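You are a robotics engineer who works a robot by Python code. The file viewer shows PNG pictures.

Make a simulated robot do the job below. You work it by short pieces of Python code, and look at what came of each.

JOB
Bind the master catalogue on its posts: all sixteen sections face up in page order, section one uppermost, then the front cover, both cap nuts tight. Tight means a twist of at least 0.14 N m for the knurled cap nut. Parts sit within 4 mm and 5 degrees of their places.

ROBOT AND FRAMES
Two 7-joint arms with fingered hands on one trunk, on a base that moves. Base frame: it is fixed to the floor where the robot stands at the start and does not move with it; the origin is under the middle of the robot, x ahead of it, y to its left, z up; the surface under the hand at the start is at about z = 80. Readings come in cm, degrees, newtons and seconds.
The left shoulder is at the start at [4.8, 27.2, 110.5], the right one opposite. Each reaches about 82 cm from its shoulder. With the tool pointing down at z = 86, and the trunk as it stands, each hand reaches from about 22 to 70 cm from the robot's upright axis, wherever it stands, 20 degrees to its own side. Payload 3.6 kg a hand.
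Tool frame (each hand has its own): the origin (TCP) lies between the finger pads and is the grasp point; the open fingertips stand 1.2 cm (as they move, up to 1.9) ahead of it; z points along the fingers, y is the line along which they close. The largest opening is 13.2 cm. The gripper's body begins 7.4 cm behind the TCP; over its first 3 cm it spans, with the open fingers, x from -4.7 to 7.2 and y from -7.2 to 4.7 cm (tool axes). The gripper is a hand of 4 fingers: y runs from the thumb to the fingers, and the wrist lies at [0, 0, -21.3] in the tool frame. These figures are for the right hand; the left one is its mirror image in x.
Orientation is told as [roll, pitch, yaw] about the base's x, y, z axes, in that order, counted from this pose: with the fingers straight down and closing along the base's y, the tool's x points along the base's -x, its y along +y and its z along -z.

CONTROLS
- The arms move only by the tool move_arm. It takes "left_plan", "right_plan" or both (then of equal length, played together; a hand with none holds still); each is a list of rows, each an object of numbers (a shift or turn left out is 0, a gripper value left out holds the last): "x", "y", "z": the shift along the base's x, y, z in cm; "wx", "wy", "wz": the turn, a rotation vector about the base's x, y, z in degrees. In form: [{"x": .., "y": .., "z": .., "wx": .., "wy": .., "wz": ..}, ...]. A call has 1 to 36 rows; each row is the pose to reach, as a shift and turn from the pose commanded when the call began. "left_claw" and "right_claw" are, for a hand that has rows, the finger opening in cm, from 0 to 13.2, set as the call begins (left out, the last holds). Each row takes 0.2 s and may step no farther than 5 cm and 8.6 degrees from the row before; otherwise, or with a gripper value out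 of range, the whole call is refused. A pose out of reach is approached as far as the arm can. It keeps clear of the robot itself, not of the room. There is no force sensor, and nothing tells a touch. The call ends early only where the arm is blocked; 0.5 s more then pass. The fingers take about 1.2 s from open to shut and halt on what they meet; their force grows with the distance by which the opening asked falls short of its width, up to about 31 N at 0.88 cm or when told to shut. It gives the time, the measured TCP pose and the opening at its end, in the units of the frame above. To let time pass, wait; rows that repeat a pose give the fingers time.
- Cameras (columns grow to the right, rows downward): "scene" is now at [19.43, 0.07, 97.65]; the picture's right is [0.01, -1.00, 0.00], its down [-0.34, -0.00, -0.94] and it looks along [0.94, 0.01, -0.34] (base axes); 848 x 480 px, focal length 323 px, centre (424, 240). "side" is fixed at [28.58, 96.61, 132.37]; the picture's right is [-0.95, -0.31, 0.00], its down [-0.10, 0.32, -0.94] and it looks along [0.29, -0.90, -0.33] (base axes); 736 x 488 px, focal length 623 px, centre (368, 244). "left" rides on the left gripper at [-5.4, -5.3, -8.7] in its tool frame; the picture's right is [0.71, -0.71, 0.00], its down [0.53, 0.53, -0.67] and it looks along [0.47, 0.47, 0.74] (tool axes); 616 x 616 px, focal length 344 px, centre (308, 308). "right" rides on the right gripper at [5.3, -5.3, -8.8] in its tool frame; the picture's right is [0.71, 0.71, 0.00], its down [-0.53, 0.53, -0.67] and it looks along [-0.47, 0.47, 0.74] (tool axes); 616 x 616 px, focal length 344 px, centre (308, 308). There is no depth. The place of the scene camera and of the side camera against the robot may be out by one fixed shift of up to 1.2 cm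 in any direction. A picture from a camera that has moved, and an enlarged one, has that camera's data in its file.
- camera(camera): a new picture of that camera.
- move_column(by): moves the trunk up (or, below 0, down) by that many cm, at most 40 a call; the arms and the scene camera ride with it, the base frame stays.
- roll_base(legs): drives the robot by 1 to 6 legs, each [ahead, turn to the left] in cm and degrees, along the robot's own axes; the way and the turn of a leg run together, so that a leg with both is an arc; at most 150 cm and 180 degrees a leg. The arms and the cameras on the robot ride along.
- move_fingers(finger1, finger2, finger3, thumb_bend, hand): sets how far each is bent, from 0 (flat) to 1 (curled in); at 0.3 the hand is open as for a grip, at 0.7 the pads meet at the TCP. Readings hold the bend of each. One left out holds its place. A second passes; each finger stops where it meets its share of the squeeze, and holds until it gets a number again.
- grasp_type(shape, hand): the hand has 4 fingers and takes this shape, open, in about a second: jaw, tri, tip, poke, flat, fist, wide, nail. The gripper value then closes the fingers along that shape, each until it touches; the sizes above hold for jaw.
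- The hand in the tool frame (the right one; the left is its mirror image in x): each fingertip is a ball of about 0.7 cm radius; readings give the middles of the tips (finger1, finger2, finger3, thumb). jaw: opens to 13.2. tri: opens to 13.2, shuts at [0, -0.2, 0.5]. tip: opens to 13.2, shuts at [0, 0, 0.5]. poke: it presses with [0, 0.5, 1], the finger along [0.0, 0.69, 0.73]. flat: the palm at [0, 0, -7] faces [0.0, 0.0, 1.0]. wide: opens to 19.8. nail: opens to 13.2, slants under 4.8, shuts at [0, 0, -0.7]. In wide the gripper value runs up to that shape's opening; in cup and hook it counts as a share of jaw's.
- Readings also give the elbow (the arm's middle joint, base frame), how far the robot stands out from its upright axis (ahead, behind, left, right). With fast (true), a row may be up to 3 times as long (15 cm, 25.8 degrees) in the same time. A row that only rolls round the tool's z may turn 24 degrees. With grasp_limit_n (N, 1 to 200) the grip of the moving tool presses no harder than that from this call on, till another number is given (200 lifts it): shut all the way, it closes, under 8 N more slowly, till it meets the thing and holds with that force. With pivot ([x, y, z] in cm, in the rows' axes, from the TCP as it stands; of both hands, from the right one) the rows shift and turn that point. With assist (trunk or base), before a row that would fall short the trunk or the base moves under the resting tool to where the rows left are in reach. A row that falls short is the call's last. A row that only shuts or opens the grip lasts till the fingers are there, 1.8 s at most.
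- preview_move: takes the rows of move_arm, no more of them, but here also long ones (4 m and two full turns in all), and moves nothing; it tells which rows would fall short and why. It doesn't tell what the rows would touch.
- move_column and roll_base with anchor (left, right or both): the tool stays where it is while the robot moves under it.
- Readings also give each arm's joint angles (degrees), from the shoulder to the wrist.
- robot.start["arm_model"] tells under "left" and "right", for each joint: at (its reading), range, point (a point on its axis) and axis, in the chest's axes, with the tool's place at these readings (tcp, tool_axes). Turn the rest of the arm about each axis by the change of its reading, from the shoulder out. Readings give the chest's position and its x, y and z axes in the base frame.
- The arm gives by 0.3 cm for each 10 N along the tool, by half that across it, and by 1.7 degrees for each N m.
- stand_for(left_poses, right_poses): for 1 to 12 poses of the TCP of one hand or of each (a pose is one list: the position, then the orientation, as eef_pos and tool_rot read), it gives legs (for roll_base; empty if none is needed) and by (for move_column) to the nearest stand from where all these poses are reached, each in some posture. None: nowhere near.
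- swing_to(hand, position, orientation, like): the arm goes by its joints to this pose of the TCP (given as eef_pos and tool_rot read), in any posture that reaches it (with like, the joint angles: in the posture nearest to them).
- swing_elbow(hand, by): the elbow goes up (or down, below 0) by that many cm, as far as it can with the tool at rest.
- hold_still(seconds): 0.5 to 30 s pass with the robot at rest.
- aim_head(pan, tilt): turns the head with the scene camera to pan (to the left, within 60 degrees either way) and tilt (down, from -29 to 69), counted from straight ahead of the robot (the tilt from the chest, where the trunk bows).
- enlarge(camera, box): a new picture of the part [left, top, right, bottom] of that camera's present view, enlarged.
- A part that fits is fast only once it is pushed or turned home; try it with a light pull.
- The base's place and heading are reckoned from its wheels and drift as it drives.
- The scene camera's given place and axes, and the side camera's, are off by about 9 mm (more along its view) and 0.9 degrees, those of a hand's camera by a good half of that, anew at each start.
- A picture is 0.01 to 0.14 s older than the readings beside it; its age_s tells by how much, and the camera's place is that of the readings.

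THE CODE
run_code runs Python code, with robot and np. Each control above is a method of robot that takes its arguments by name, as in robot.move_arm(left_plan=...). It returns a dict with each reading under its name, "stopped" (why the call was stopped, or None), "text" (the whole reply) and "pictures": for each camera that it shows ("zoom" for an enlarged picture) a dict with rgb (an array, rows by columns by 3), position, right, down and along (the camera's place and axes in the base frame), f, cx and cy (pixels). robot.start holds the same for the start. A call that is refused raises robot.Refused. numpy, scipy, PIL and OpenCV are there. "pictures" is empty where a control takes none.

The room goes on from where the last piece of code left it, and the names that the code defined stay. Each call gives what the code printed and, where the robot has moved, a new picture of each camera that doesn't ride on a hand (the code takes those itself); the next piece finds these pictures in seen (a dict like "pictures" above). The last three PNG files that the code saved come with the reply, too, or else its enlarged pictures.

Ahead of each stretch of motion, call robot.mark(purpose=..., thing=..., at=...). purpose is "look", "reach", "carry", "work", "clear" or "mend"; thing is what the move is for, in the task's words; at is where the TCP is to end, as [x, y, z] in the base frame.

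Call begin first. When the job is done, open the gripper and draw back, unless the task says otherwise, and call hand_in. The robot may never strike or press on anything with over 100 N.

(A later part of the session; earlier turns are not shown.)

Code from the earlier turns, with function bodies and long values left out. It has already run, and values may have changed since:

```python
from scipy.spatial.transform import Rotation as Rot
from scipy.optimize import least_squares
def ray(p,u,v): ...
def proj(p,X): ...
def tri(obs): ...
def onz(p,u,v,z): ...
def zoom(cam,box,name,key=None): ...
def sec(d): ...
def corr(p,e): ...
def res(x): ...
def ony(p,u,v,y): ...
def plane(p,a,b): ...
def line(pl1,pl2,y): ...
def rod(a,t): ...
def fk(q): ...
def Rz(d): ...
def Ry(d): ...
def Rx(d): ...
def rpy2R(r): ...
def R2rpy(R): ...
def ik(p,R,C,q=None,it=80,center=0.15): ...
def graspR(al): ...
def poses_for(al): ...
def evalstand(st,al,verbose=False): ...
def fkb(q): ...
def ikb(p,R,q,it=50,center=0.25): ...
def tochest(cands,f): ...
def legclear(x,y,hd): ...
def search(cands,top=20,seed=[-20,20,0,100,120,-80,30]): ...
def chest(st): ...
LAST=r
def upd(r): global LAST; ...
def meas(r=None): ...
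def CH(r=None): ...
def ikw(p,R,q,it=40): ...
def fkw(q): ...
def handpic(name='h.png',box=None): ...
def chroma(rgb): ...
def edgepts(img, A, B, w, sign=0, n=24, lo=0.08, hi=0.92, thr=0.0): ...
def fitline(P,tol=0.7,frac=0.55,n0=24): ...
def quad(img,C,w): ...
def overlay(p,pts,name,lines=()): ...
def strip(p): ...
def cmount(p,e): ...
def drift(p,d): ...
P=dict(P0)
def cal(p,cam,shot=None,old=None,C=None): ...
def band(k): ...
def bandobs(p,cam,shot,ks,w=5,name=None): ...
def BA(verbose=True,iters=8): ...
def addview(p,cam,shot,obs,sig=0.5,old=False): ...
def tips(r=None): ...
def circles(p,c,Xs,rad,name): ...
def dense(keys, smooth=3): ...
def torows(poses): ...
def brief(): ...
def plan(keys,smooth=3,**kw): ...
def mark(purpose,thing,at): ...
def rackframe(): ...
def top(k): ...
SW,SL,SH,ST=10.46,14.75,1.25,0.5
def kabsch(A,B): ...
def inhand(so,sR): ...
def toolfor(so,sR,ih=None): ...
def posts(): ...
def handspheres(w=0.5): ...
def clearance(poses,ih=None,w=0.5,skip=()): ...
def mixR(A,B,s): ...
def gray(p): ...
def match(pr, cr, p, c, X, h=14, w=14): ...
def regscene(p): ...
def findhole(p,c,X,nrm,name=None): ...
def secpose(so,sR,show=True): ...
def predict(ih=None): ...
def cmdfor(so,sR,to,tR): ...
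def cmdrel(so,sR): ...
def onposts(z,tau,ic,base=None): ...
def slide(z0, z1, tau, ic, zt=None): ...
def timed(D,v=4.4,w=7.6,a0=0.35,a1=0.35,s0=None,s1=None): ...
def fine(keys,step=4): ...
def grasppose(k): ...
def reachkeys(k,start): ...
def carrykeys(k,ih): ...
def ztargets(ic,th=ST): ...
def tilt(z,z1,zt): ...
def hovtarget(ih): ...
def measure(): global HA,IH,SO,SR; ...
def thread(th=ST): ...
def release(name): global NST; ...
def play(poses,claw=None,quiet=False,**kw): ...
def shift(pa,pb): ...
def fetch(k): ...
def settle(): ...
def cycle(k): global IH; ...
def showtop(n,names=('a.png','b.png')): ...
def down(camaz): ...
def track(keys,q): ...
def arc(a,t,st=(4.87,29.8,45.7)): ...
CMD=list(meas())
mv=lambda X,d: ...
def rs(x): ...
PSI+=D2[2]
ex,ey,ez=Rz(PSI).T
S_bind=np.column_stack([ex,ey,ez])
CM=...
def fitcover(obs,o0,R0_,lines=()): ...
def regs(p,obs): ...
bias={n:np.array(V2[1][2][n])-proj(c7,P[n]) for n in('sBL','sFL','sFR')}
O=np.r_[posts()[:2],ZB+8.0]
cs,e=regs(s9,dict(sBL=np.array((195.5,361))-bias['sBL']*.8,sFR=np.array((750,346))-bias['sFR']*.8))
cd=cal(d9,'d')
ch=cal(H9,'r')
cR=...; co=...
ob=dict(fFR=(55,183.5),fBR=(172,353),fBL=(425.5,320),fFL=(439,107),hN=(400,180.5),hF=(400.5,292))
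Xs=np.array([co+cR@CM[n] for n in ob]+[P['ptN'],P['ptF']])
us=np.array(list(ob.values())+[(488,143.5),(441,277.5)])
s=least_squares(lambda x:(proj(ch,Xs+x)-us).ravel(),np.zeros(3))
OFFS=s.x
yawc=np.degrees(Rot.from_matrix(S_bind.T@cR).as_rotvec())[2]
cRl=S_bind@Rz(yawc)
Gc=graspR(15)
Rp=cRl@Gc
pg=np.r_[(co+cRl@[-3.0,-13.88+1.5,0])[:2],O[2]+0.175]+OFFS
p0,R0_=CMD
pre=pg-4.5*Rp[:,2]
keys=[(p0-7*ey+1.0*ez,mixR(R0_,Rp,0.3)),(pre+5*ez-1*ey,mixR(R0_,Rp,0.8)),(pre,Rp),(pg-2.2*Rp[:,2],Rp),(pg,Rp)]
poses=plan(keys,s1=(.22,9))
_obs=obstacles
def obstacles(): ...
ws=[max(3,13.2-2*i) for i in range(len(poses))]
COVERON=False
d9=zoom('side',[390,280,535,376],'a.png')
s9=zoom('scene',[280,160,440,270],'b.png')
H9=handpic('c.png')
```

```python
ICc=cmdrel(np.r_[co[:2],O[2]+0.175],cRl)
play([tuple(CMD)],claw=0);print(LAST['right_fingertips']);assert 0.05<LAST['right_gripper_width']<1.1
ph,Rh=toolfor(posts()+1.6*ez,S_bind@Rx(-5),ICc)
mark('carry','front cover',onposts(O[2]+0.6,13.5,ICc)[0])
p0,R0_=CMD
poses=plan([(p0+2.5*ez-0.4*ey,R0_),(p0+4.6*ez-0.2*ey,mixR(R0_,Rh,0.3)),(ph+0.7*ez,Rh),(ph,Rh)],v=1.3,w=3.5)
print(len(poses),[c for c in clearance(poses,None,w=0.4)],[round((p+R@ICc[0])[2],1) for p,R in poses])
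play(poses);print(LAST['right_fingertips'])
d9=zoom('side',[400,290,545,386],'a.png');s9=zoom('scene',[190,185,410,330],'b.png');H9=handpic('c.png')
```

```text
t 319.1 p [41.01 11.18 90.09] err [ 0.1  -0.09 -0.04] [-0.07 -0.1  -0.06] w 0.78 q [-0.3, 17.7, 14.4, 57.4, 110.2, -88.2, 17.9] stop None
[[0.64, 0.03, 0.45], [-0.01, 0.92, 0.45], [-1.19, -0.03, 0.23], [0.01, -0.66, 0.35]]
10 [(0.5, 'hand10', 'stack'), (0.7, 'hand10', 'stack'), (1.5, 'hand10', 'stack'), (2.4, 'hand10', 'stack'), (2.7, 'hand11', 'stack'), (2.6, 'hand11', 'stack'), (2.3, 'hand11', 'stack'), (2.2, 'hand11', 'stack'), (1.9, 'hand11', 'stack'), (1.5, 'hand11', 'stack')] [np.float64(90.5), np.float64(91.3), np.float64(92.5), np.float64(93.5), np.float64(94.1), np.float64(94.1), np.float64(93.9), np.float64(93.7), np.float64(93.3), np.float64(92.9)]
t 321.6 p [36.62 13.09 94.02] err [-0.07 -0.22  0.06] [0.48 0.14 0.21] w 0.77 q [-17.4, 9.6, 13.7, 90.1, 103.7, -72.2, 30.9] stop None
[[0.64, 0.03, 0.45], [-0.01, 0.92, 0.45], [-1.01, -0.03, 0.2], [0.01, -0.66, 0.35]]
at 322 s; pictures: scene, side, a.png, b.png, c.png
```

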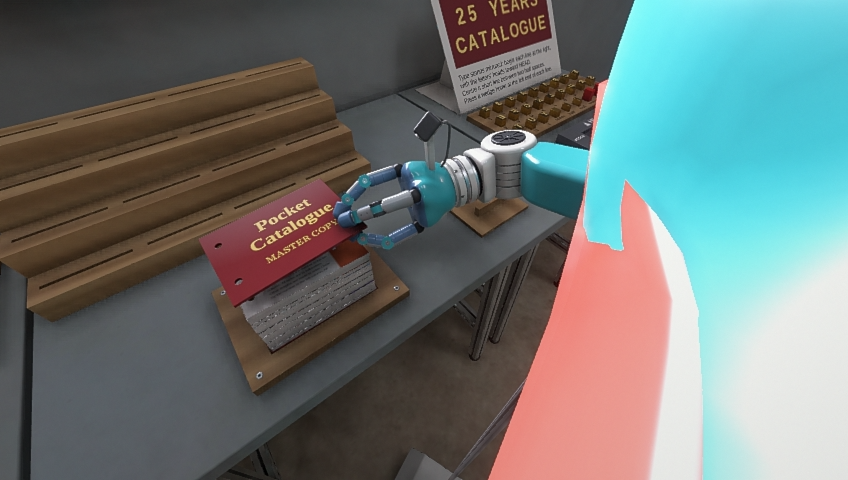

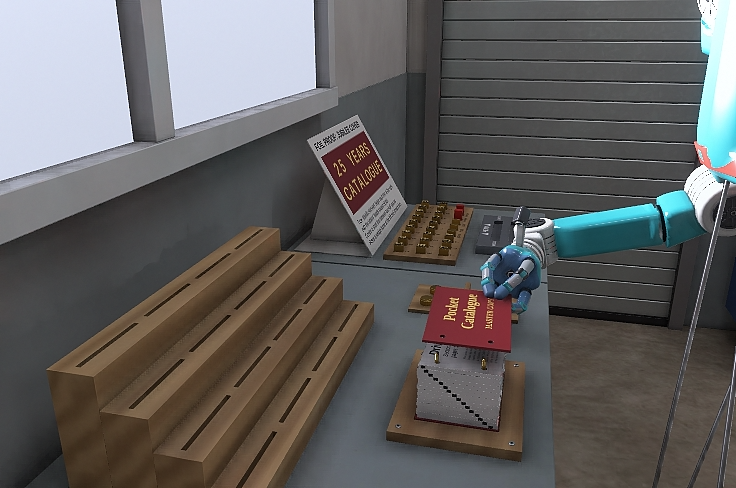

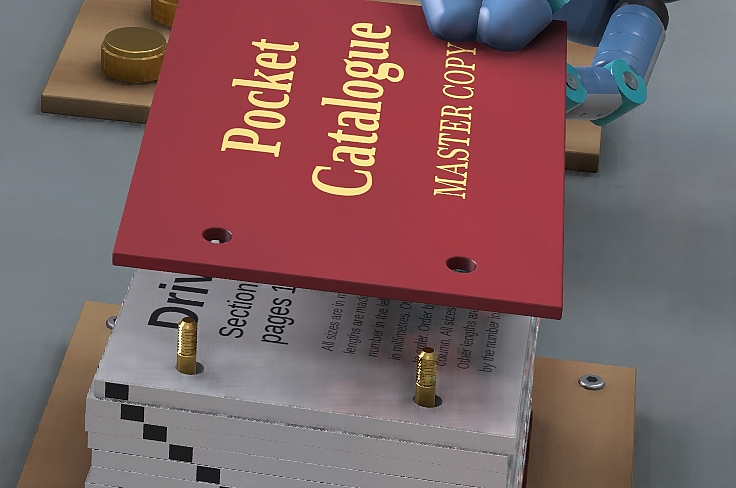

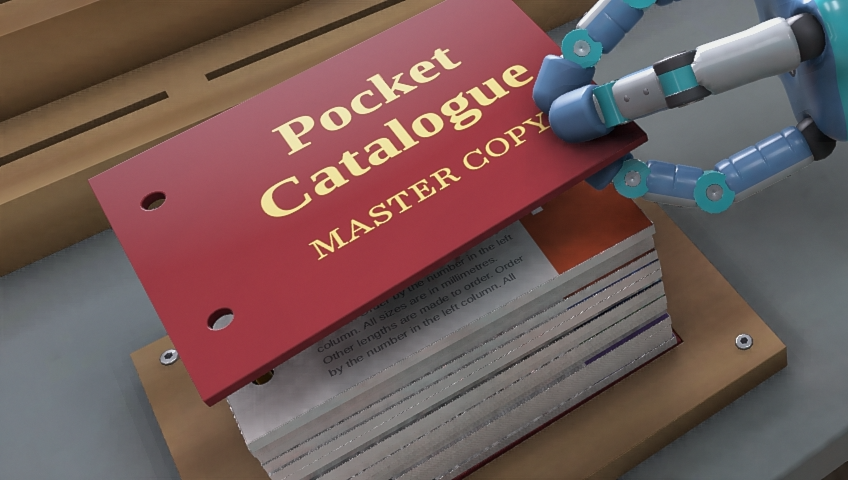

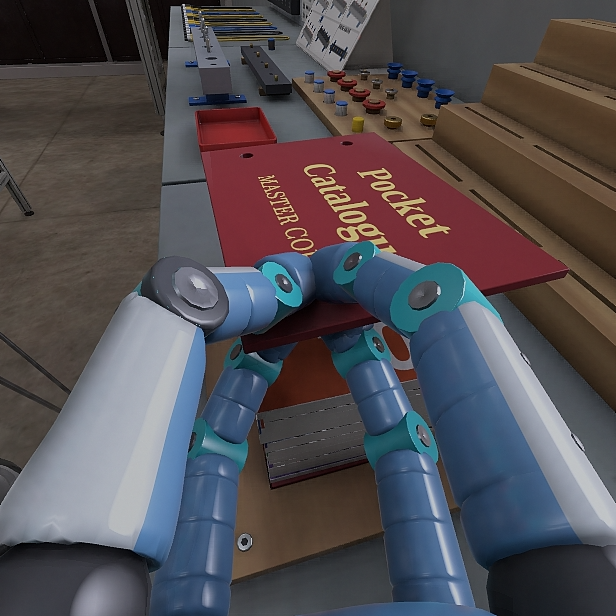

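```python
cs,e=regs(s9,dict(sBL=np.array((170,357))-bias['sBL']*.8,sFR=np.array((743.5,341))-bias['sFR']*.8));cd=cal(d9,'d');print(e)
co,cR=fitcover([(cd,'hF',(217,235.5)),(cd,'hN',(461,264.5)),(cd,'fBL',(112.5,252.5)),(cd,'fFL',(562,306)),(cd,'fFR',(567,21)),(cs,'hF',(153,200)),(cs,'hN',(220,319)),(cs,'fBL',(88.5,179)),(cs,'fFL',(205.5,400)),(cs,'fFR',(647,135))],posts()+2*ez,S_bind)
print(S_bind.T@(co-posts()),np.degrees(Rot.from_matrix(S_bind.T@cR).as_rotvec()))
ICc=cmdrel(co,cR)
for h,tau in((0.55,13.5),(0.6,14),(0.5,15),(0.7,13.5)): print(h,tau,clearance([onposts(O[2]+h,tau,ICc)],None,w=1.8),clearance([onposts(O[2]+h,tau,ICc)],None,w=0.5))
play(plan([onposts(posts()[2]+0.8,9,ICc)],v=1.0,w=3))
d9=zoom('side',[400,290,545,386],'a.png');s9=zoom('scene',[190,185,410,330],'b.png');HA=handpic('c.png')
```

```text
[ 0.03 -0.01 -0.05 -0.    0.01  0.07]
res [-0.   0.2 -0.1  0.  -1.3 -0.1  1.   0.6  0.4  0.7  0.6  0.8  0.5 -1.5 -1.4  0.2 -1.1  0.5  2.2 -1.6]
[-0.64  0.04  2.38] [-3.05 -1.07  2.03]
0.55 13.5 [(0.3, 'hand11', 'stack')] [(0.8, 'hand11', 'stack')]
0.6 14 [(0.5, 'hand11', 'stack')] [(1.0, 'hand11', 'stack')]
0.5 15 [(0.6, 'hand11', 'stack')] [(1.1, 'hand11', 'stack')]
0.7 13.5 [(0.5, 'hand11', 'stack')] [(1.0, 'hand11', 'stack')]
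t 323.1 p [36.97 13.23 93.85] err [ 0.09 -0.25  0.14] [0.24 0.1  0.03] w 0.77 q [-19.4, 10.0, 12.2, 95.9, 97.1, -66.8, 36.4] stop None
at 323 s; pictures: scene, side, a.png, b.png, c.png
```

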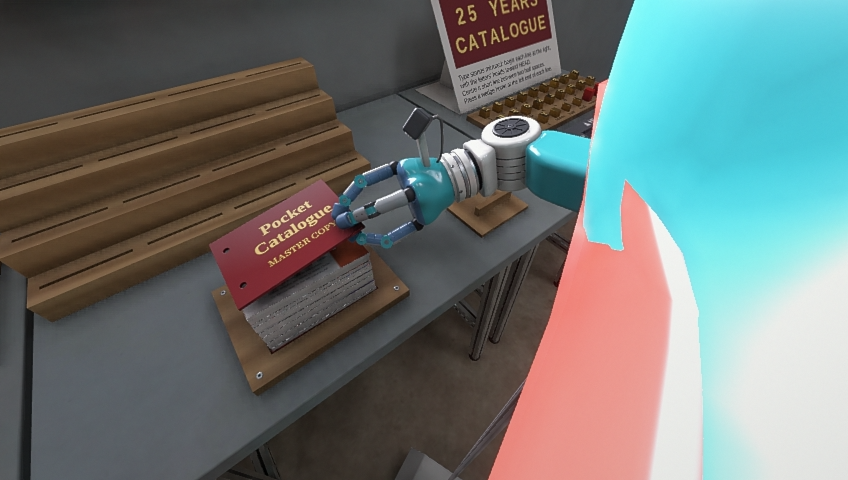

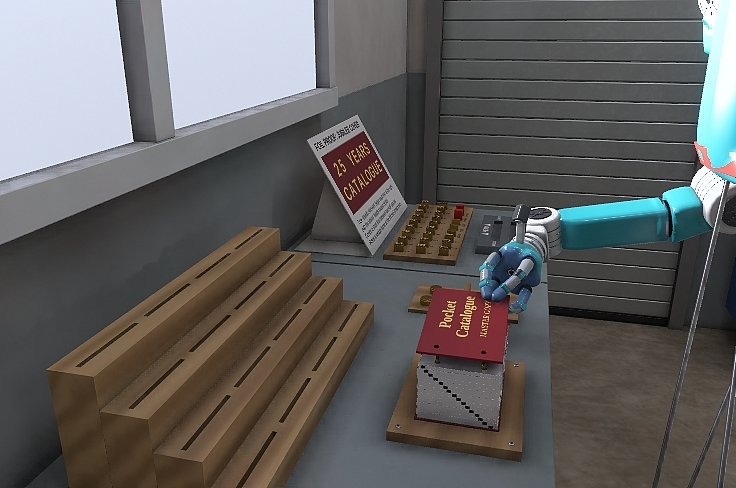

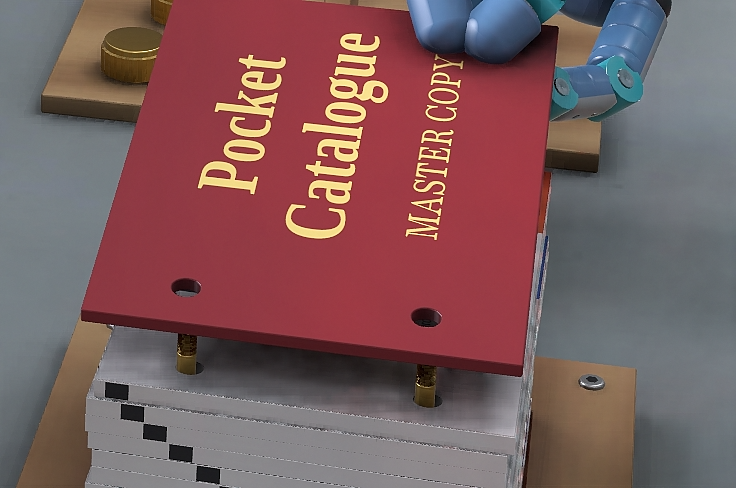

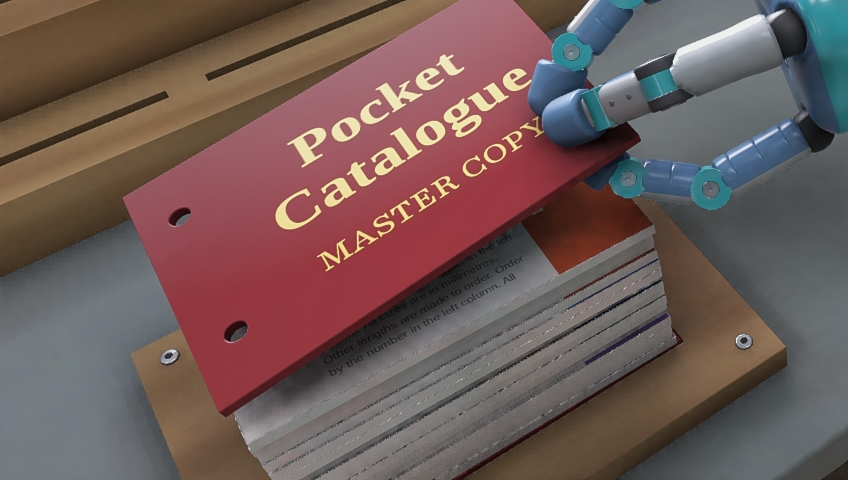

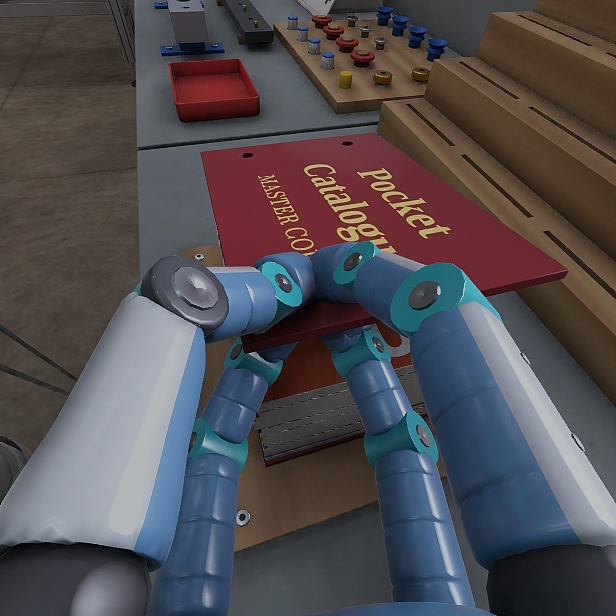

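```python
cs,e=regs(s9,dict(sBL=np.array((170,356.5))-bias['sBL']*.8,sFR=np.array((743.5,341))-bias['sFR']*.8));cd=cal(d9,'d')
co,cR=fitcover([(cd,'hF',(186,287)),(cd,'hN',(426,317)),(cd,'fBL',(81,310)),(cd,'fFL',(523,364)),(cd,'fFR',(558,26)),(cs,'hF',(179.5,217)),(cs,'hN',(235,331.5)),(cs,'fBL',(122.5,198)),(cs,'fFL',(221,410)),(cs,'fFR',(639.5,135))],posts()+1*ez,S_bind@Rx(-9))
off=S_bind.T@(co-posts());print(off,np.degrees(Rot.from_matrix(S_bind.T@cR).as_rotvec()));assert np.hypot(*off[:2])<0.3
ICc=cmdrel(co,cR)
play([onposts(z,t,ICc) for z,t in((91.9,9.5),(91.55,10.5),(91.15,11.7),(90.8,12.8),(O[2]+0.55,13.5))])
d9=zoom('side',[400,290,545,386],'a.png');s9=zoom('scene',[190,185,410,330],'b.png');handpic('c.png');
```

```text
res [ 0.1  1.3  0.2 -0.  -1.2 -0.   1.   0.3  0.3  0.3  0.2 -0.3  1.1 -1.5 -0.8 -0.7 -1.5  1.4  1.8 -1.4]
[ 0.1  -0.15  0.71] [-9.08  0.34 -0.12]
t 324.6 p [36.77 13.52 93.17] err [-0.   -0.26  0.03] [-0.15  0.09 -0.42] w 0.77 q [-20.2, 10.6, 10.4, 98.8, 91.8, -64.2, 39.2] stop None
at 325 s; pictures: scene, side, a.png, b.png, c.png
```

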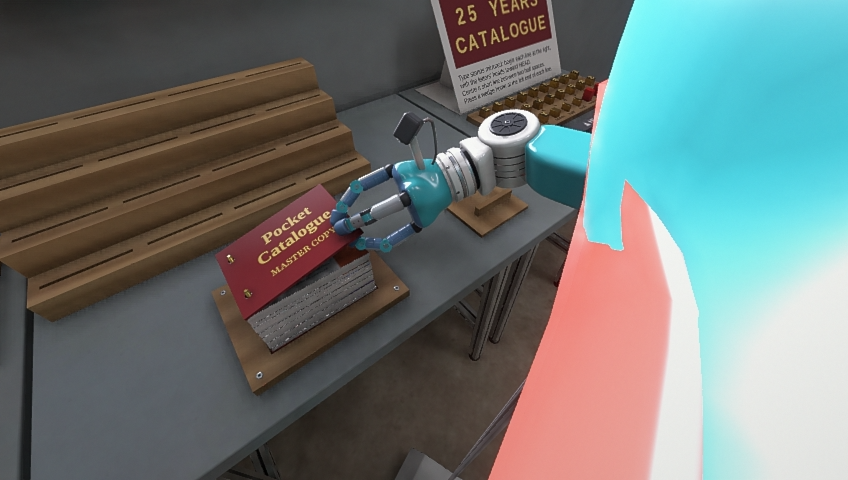

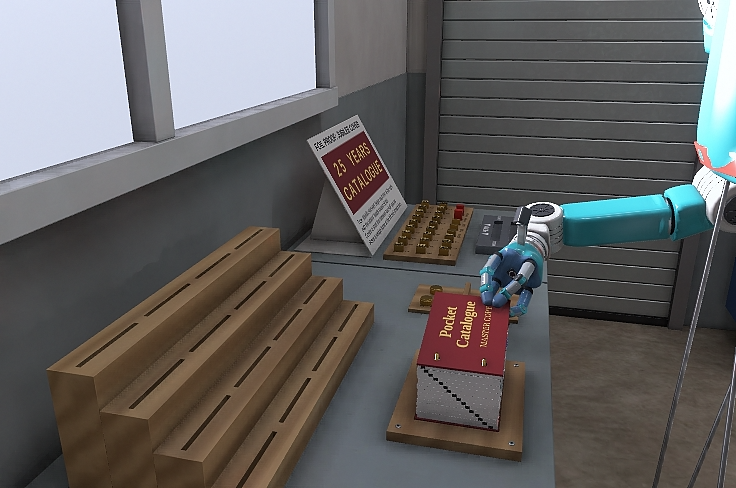

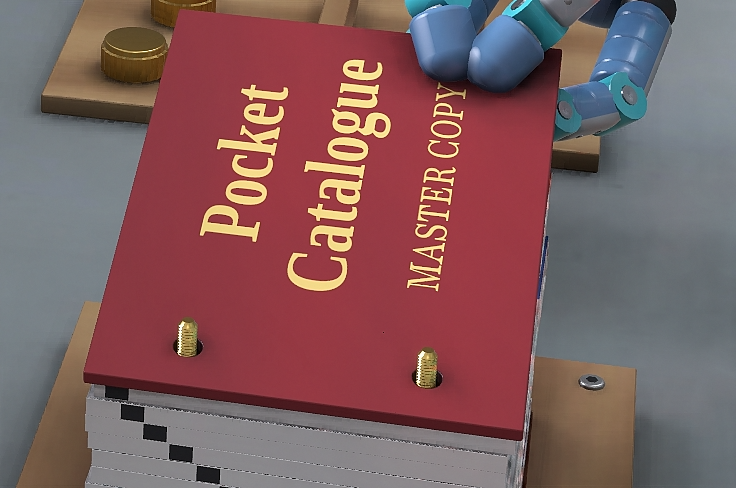

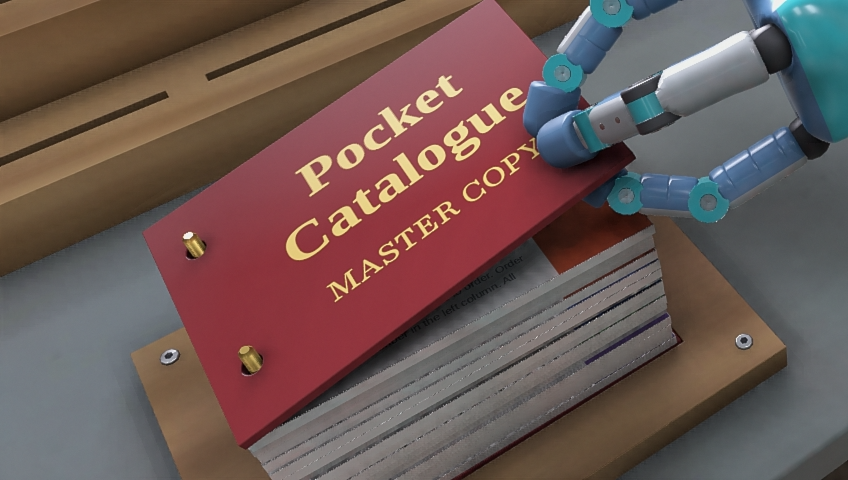

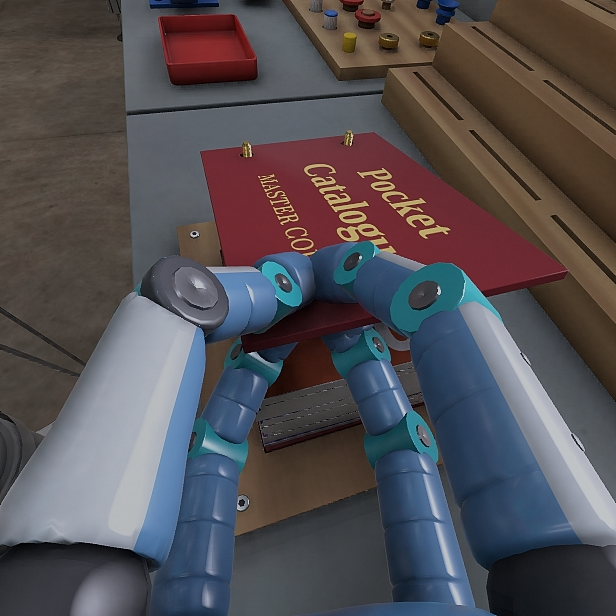

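```python
mark('clear','front cover',CMD[0]-3.6*ey)
p,R=CMD
play([(p,R)]+[(p-d*ey,R) for d in (0.1,0.4,0.9,1.5,2.1,2.7,3.2,3.6)],claw=1.8)
d9=zoom('side',[400,290,545,386],'a.png');s9=zoom('scene',[190,185,410,330],'b.png');handpic('c.png');
```

```text
t 327.5 p [37.08  9.92 93.11] err [ 0.02 -0.27 -0.03] [-0.01  0.09 -0.37] w 1.64 q [-21.0, 13.4, 13.8, 96.7, 96.3, -67.4, 36.8] stop None
at 328 s; pictures: scene, side, a.png, b.png, c.png
```

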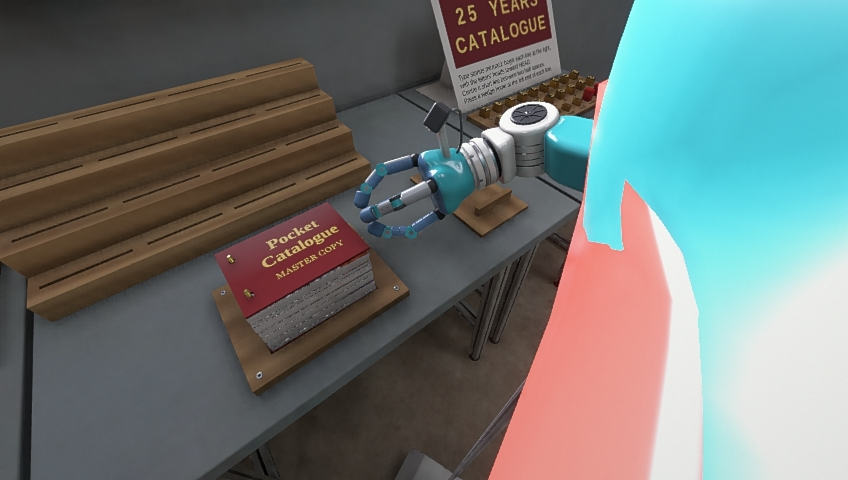

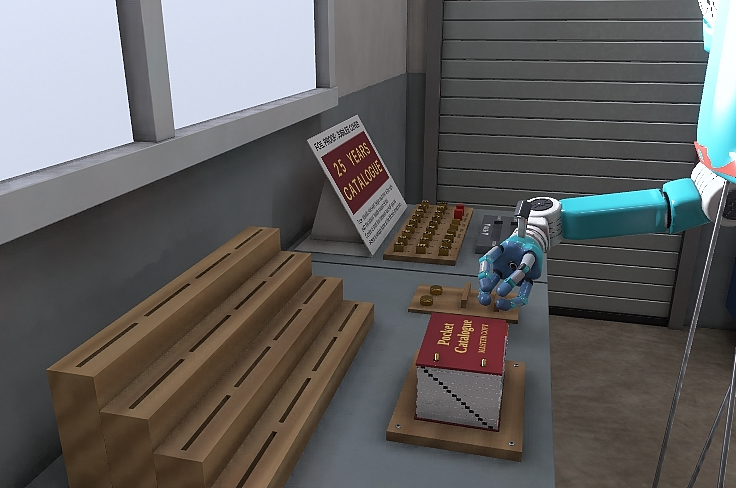

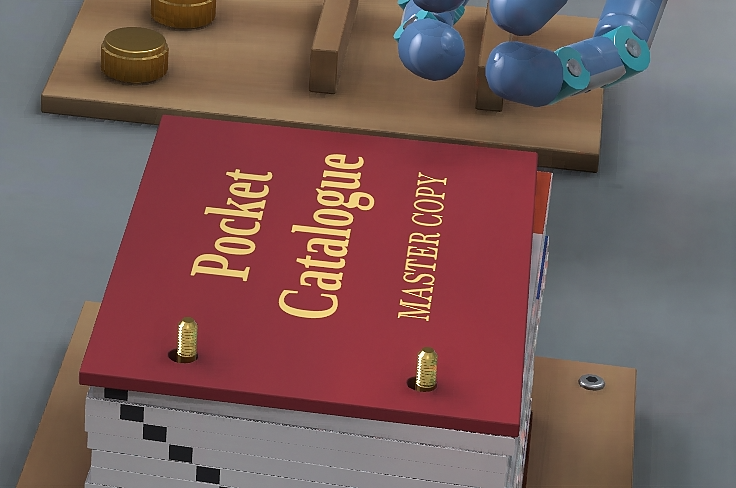

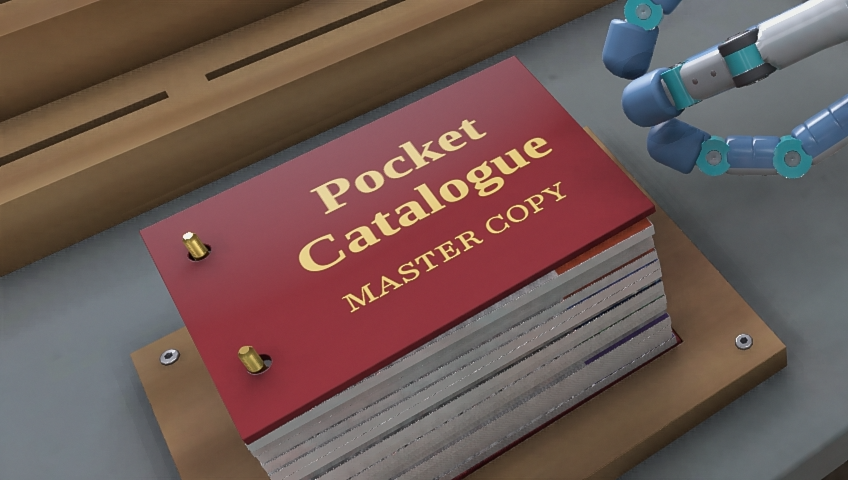

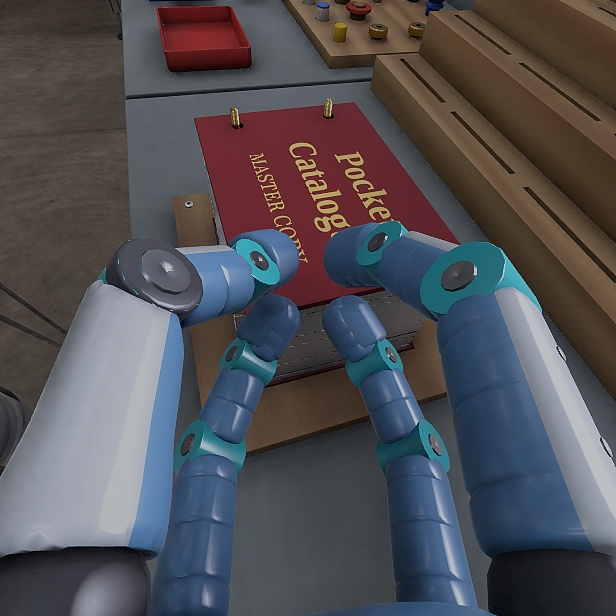

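```python
cs,e=regs(s9,dict(sBL=np.array((170,356.5))-bias['sBL']*.8,sFR=np.array((743.5,341))-bias['sFR']*.8));cd=cal(d9,'d')
co,cR=fitcover([(cd,'fBL',(80,372.5)),(cd,'fFL',(519,424)),(cd,'fFR',(537,152)),(cd,'fBR',(163,115)),(cs,'fBL',(140,231)),(cs,'fFL',(245.5,440)),(cs,'fFR',(655.5,207.5)),(cs,'fBR',(514.5,56.5))],O+0.175*ez,S_bind)
print(S_bind.T@(co-O),np.degrees(Rot.from_matrix(S_bind.T@cR).as_rotvec()),'centre off',S_bind.T@(co+cR@[0,-6.25,0]-O)-[0,-6.25,0.175])
def stacklines(p,c,name):
    L=[]
    for a,b in((-SW/2,SH),(-SW/2,SH-SL),(SW/2,SH),(SW/2,SH-SL)):
        L.append(proj(c,[O+S_bind@[a,b,0],O+S_bind@[a,b,-8]]))
    overlay(p,[],name,L)
p=zoom('scene',[290,240,431,320],'a.png');stacklines(p,cal(p,'s','s7'),'a.png')
p=zoom('side',[405,340,528,440],'b.png');stacklines(p,cal(p,'d'),'b.png')
p=zoom('scene',[215,290,330,355],'c.png');stacklines(p,cal(p,'s','s7'),'c.png')
```

```text
res [-1.5  0.2  1.8  0.9  1.5  1.  -1.3  0.5 -0.8 -0.2 -1.1 -0.3  1.8 -2.4  1.3 -0.9]
[ 0.09 -0.07  0.12] [0.07 0.2  1.04] centre off [ 0.2  -0.07 -0.06]
at 328 s; pictures: a.png, b.png, c.png
```

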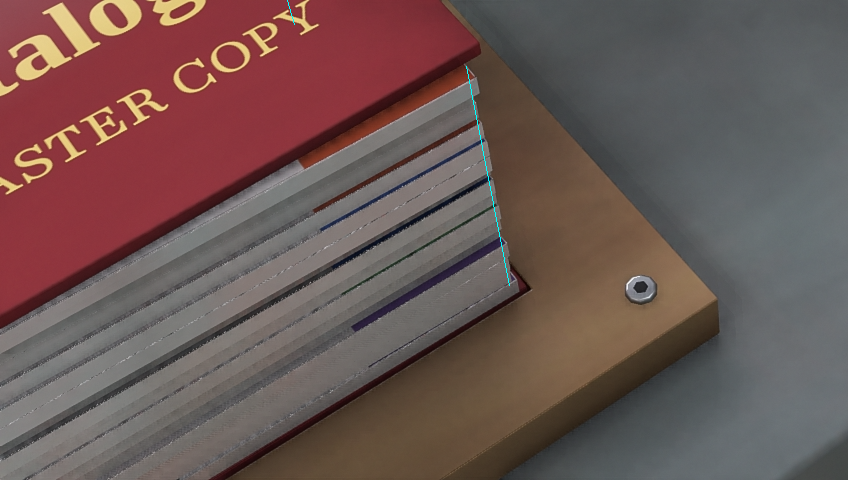

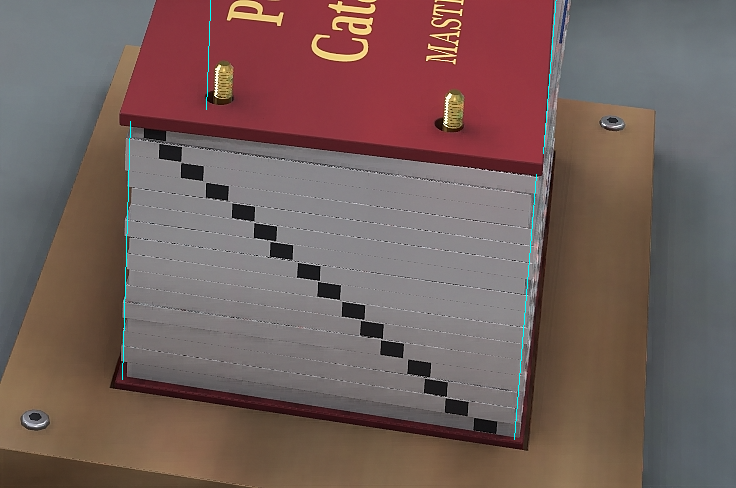

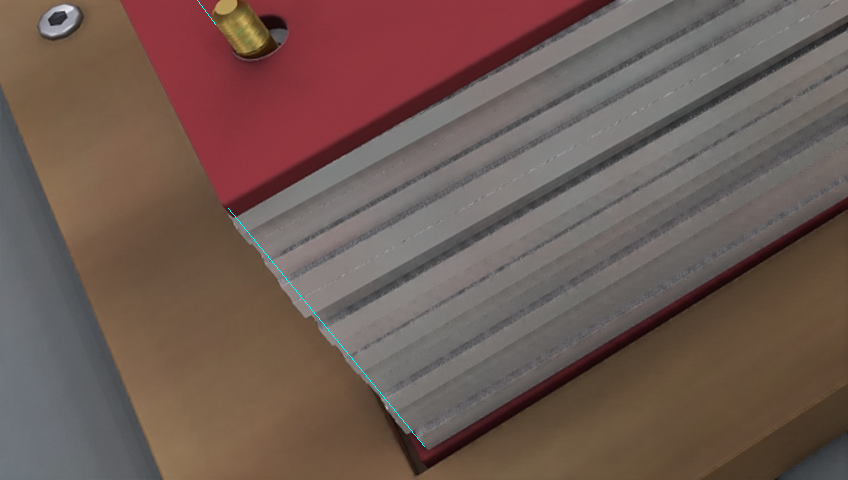

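```python
p=zoom('scene',[290,240,431,320],'x.png');c,e=regs(p,dict(sFR=np.array((640.5,288))-bias['sFR']*1.2))
for nm,uv,z in(('s1 fore corner',(476,79),0),('s1 band',(302,169),0),('s3',(481,124),-1.0),('s4',(487,142),-1.5),('s13',(505,243),-6.0)): print(nm,S_bind.T@(onz(c,*uv,O[2]+z-0.03)-O))
print('nominal',-SW/2,SH-SL)
p=zoom('side',[410,278,450,314],'a.png');c=cal(p,'d')
for n,(l,r_,y,yb) in dict(nL=(231,411,267,350),nR=(364,540,127,208)).items():
    z=(P[n]-c['position'])@c['along'];print(n,'dia',(r_-l)*z/p['f'],'proj',proj(c,P[n]),'foot z',ony(c,(l+r_)/2,yb,P[n][1]))
q=np.array(LAST['right_joint angles'])
for az in (180,225,270,315):
    R=down(az);q1,m,e,el=track([tuple(CMD),(P['nL']+10*ez,R),(P['nL'],R)],q);print(az,q1.round(0),m,e)
zoom('scene',[415,155,475,195],'b.png');
```

```text
s1 fore corner [ -5.63 -13.5   -0.03]
s1 band [-5.48 -9.6  -0.03]
s3 [ -5.94 -13.29  -1.03]
s4 [ -6.05 -13.29  -1.53]
s13 [ -5.46 -13.53  -6.03]
nominal -5.23 -13.5
nL dia 2.5094746881847634 proj [320.28 266.94] foot z [51.46 -9.29 81.14]
nR dia 2.548794452984413 proj [449.49 127.76] foot z [ 50.83 -14.62  81.15]
180 [ 19.  60. -46.  69.  69. -58. -17.] 39 0.0
225 [ 23.  62. -55.  69.  74. -54. -60.] 35 0.0
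270 [ 60.   7. 127.  69. -65. -60. 166.] 6 0.0
315 [ 31.   2.  72.  69. -27. -84. 145.] 14 0.0
at 328 s; pictures: x.png, a.png, b.png
```

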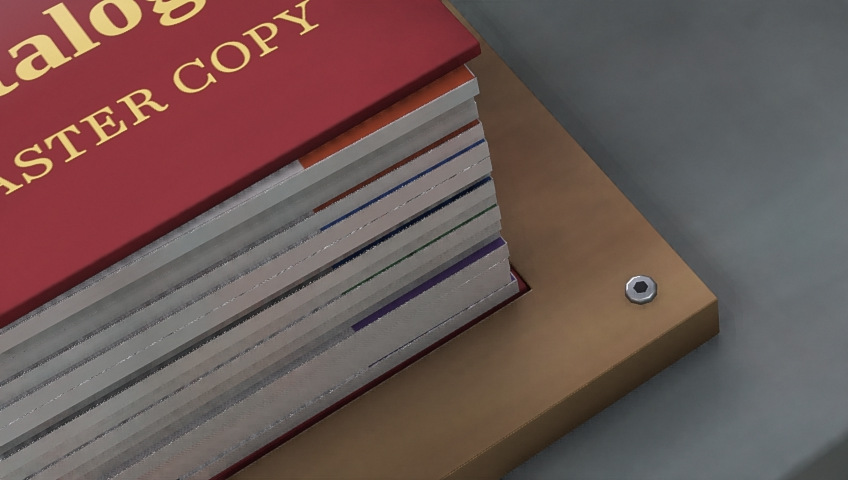

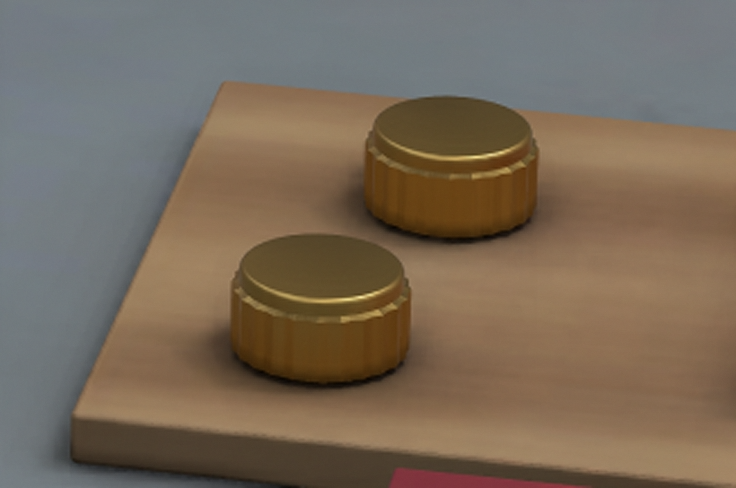

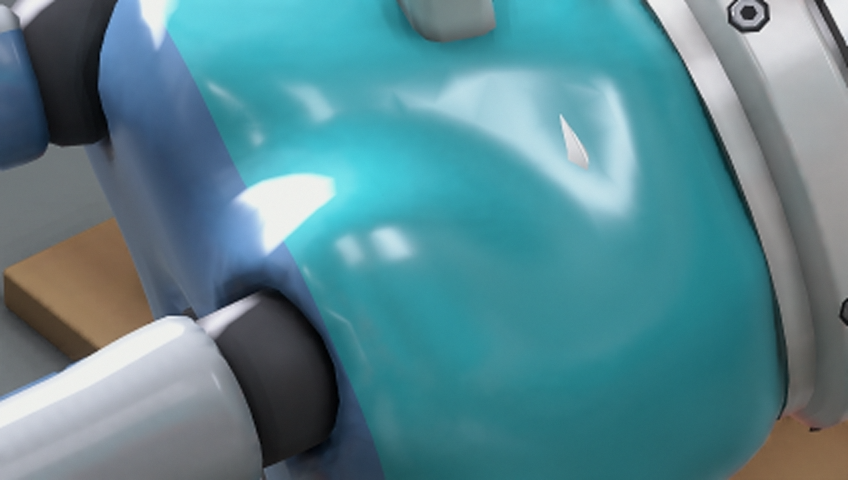

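```python
Rn=down(259);pn=np.r_[P['nL'][:2],82.05]+[0.2,0.3,0]
mark('reach','cap nut',pn)
p0,R0_=CMD
keys=[(p0-4*ey+2*ex+2*ez,mixR(R0_,down(150),0.45)),((p0+pn)/2*[1,1,0]+96*ez,down(160)),(pn+9*ez,down(235)),(pn+3.5*ez,Rn)]
poses=plan(keys,w=8.2,s1=(.5,10));print(len(poses),min(clearance(poses,None,w=4.2)))
play(poses,claw=4.2);print(LAST['right_fingertips'],LAST['right_elbow'])
H11=handpic('a.png');H11z=handpic('b.png',[208,130,408,330]);d9=zoom('side',[395,250,475,320],'c.png')
```

```text
28 (1.8, 'hand10', 'stack')
right hand would fall short: row 27 (row 27: the arm is stretched; short by 0.7 cm and 305.0 degrees; another posture of the arm reaches the last pose; with assist the robot looks for a place from which the rows are in reach)
right fingertips at the last pose, as now bent (base frame): [[50.6, -10.1, 85.1], [50.7, -7.9, 85.1], [52.9, -8.3, 85.1], [52.7, -10.4, 85.1]]
Traceback (most recent call last):
  File "code79", line 7, in <module>
    play(poses,claw=4.2);print(LAST['right_fingertips'],LAST['right_elbow'])
    ~~~~^^^^^^^^^^^^^^^^
  File "code40", line 8, in play
    if not tx.startswith('every row is in reach'): print(tx);raise RuntimeError('reach')
                                                             ^^^^^^^^^^^^^^^^^^^^^^^^^^^
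RuntimeError: reach
at 328 s; pictures: scene, side
```

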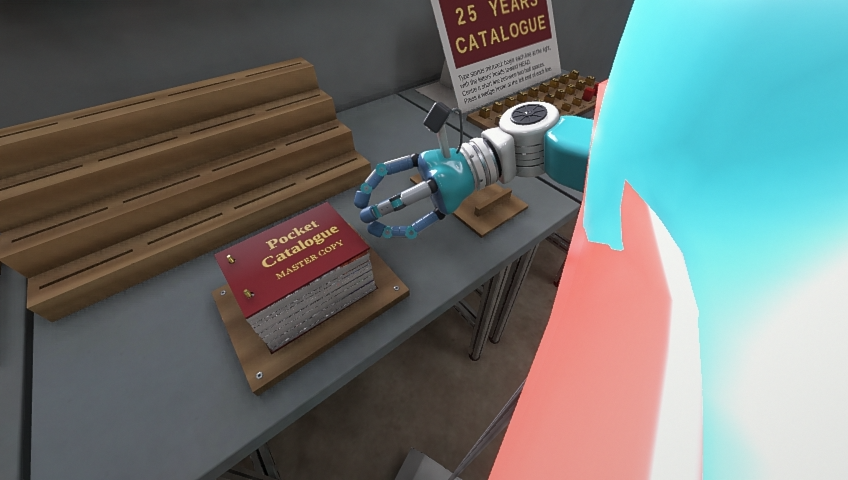

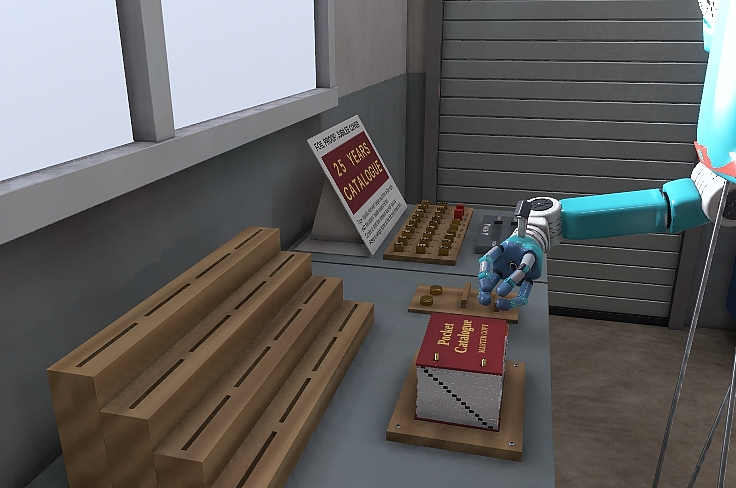

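```python
def torows(poses):
    rows=[];prev=np.zeros(3)
    for p,R in poses:
        d=p-CMD[0];w=np.degrees(Rot.from_matrix(R@CMD[1].T).as_rotvec());n=np.linalg.norm(w)
        if n>1e-6: w=min((w+k*360*w/n for k in(-1,0,1)),key=lambda v:np.linalg.norm(v-prev))
        prev=w;rows.append(dict(x=float(d[0]),y=float(d[1]),z=float(d[2]),wx=float(w[0]),wy=float(w[1]),wz=float(w[2])))
    return rows
W=np.array([[r['wx'],r['wy'],r['wz']] for r in torows(poses)]);print(np.linalg.norm(np.diff(W,axis=0),axis=1).round(1))
if np.linalg.norm(np.diff(W,axis=0),axis=1).max()>8.5:
    for w_ in (7.6,7.0,6.6,6.2):
        poses=plan(keys,w=w_,s1=(.5,10));W=np.array([[r['wx'],r['wy'],r['wz']] for r in torows(poses)])
        if np.linalg.norm(np.diff(W,axis=0),axis=1).max()<8.5: break
    print(len(poses),w_)
play(poses,claw=4.2);print(LAST['right_fingertips'],LAST['right_elbow'])
H11=handpic('a.png');H11z=handpic('b.png',[208,130,408,330]);d9=zoom('side',[395,250,475,320],'c.png')
```

```text
[5.7 8.1 8.1 8.1 8.1 8.1 8.1 8.1 8.1 8.1 8.2 8.2 8.3 8.4 8.6 8.8 9.  9.2 9.3 9.4 9.5 9.6 8.9 7.8 6.6 4.  1.8]
33 7.0
t 334.6 p [51.75 -9.15 85.53] err [ 0.04 -0.16 -0.02] [-0.05  0.22  0.21] w 4.12 q [13.8, 59.5, -33.6, 75.8, 63.9, -67.2, -95.0] stop None
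[[2.79, -0.03, 0.48], [0.0, 2.77, 0.45], [-2.75, -0.04, 0.48], [-0.03, -2.66, 0.49]] [28.45, -21.34, 119.59]
at 335 s; pictures: scene, side, a.png, b.png, c.png
```

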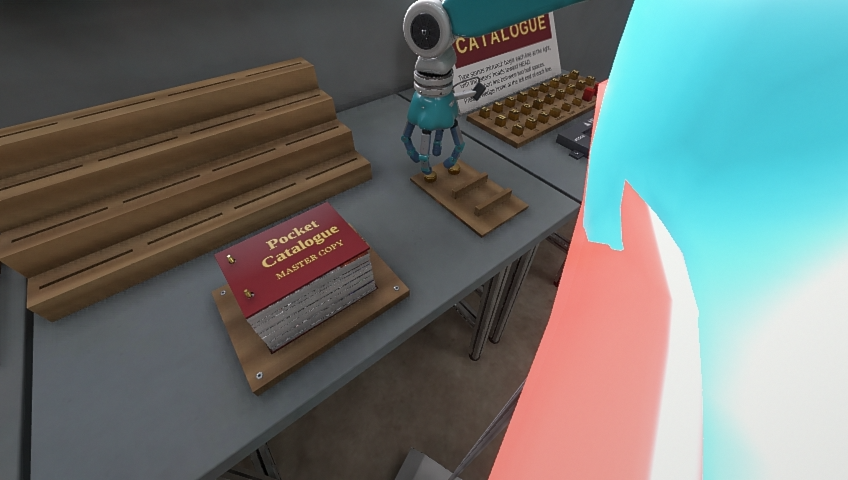

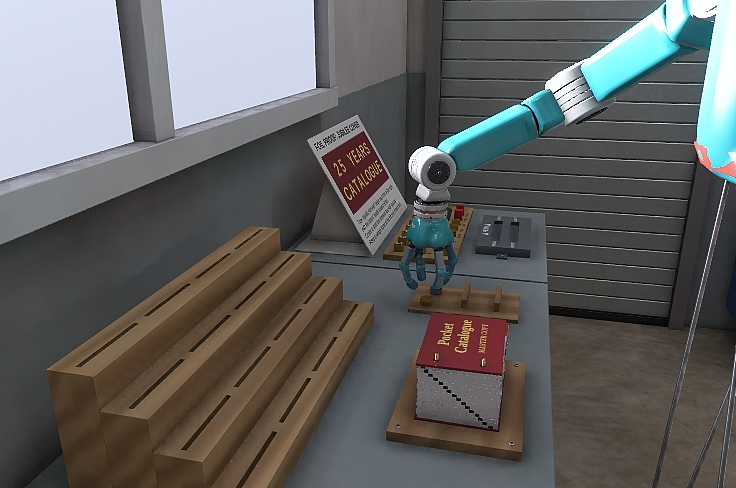

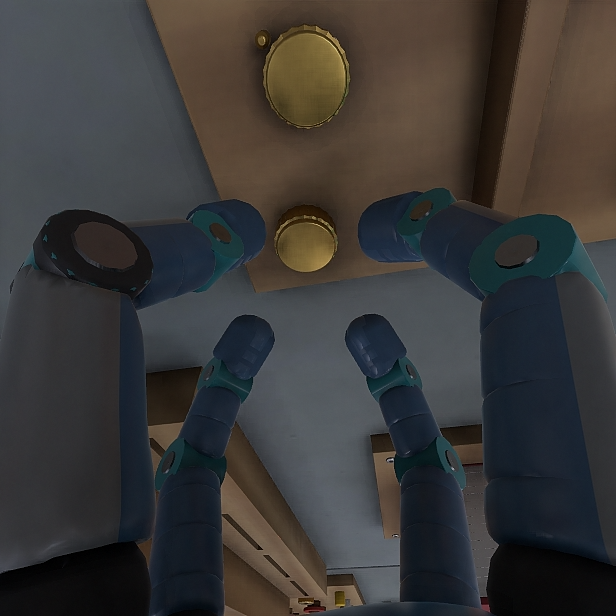

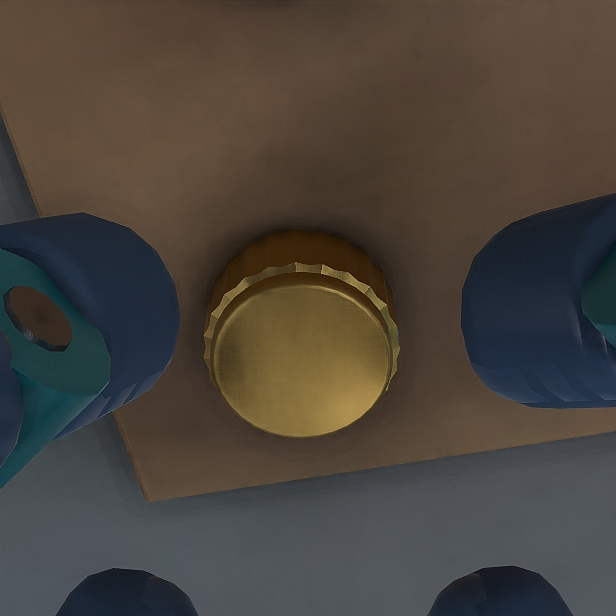

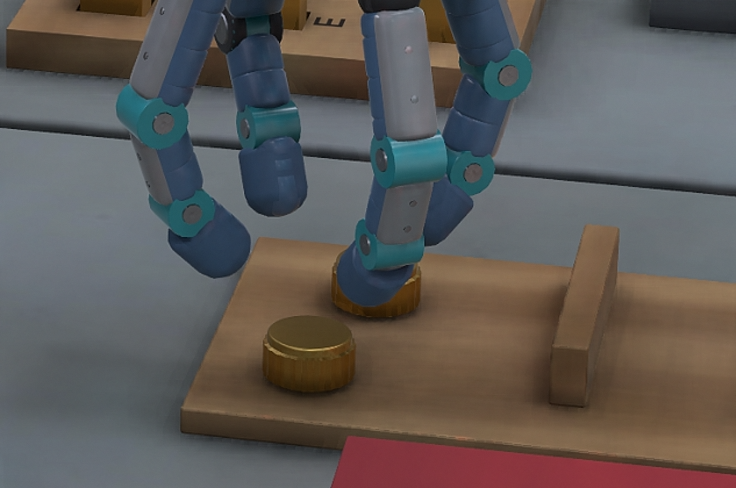

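```python
c=cal(H11z,'r');c1=cal(H11,'r');pm,Rm=meas()
def circ(c,uvs,z):
    X=np.array([onz(c,u,v,z)[:2] for u,v in uvs]);A=np.c_[2*X,np.ones(len(X))];s=np.linalg.lstsq(A,(X**2).sum(1),rcond=None)[0];return s[:2],np.sqrt(s[2]+s[:2]@s[:2])
for z in (82.2,82.41,82.6):
    a=circ(c,[(214,357),(391,360),(303,437),(303,283),(240,305),(365,306)],z);b=circ(c1,[(267,78),(347,78),(308,125),(307,31)],z)
    print(z,a,b,np.linalg.norm(a[0]-b[0]),np.linalg.norm(P['nL']-P['nR']))
print(P['nL'],P['nR'],'pin',onz(c1,263,41,81.6))
cn=circ(c,[(214,357),(391,360),(303,437),(303,283),(240,305),(365,306)],82.5)[0]
e=pm-CMD[0];pn=np.r_[cn-e[:2],82.1];print(pn-CMD[0])
assert np.linalg.norm((pn-CMD[0])[:2])<0.6
play(plan([(pn,Rn)],v=1.5))
zoom('side',[405,270,455,315],'a.png');handpic('b.png',[208,190,408,390]);zoom('scene',[405,145,465,195],'c.png');
```

```text
82.2 (array([51.98, -8.91]), np.float64(1.1566418037494084)) (array([ 51.32, -14.52]), np.float64(1.1585300306012527)) 5.65071437766378 5.36044314102999
82.41 (array([51.97, -9.04]), np.float64(1.1362239267702057)) (array([ 51.32, -14.55]), np.float64(1.1380788212753794)) 5.5509638839210815 5.36044314102999
82.6 (array([51.96, -9.15]), np.float64(1.1177506095029304)) (array([ 51.32, -14.58]), np.float64(1.1195753461740001)) 5.4607134372016795 5.36044314102999
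[51.51 -9.29 82.41] [ 50.9  -14.62  82.41] pin [ 52.48 -15.55  81.6 ]
[ 0.21  0.06 -3.45]
t 335.9 p [51.9  -9.13 82.07] err [-0.02 -0.19 -0.03] [-0.05  0.22  0.21] w 4.14 q [15.5, 54.8, -35.3, 67.5, 62.7, -63.8, -98.7] stop None
at 336 s; pictures: scene, side, a.png, b.png, c.png
```

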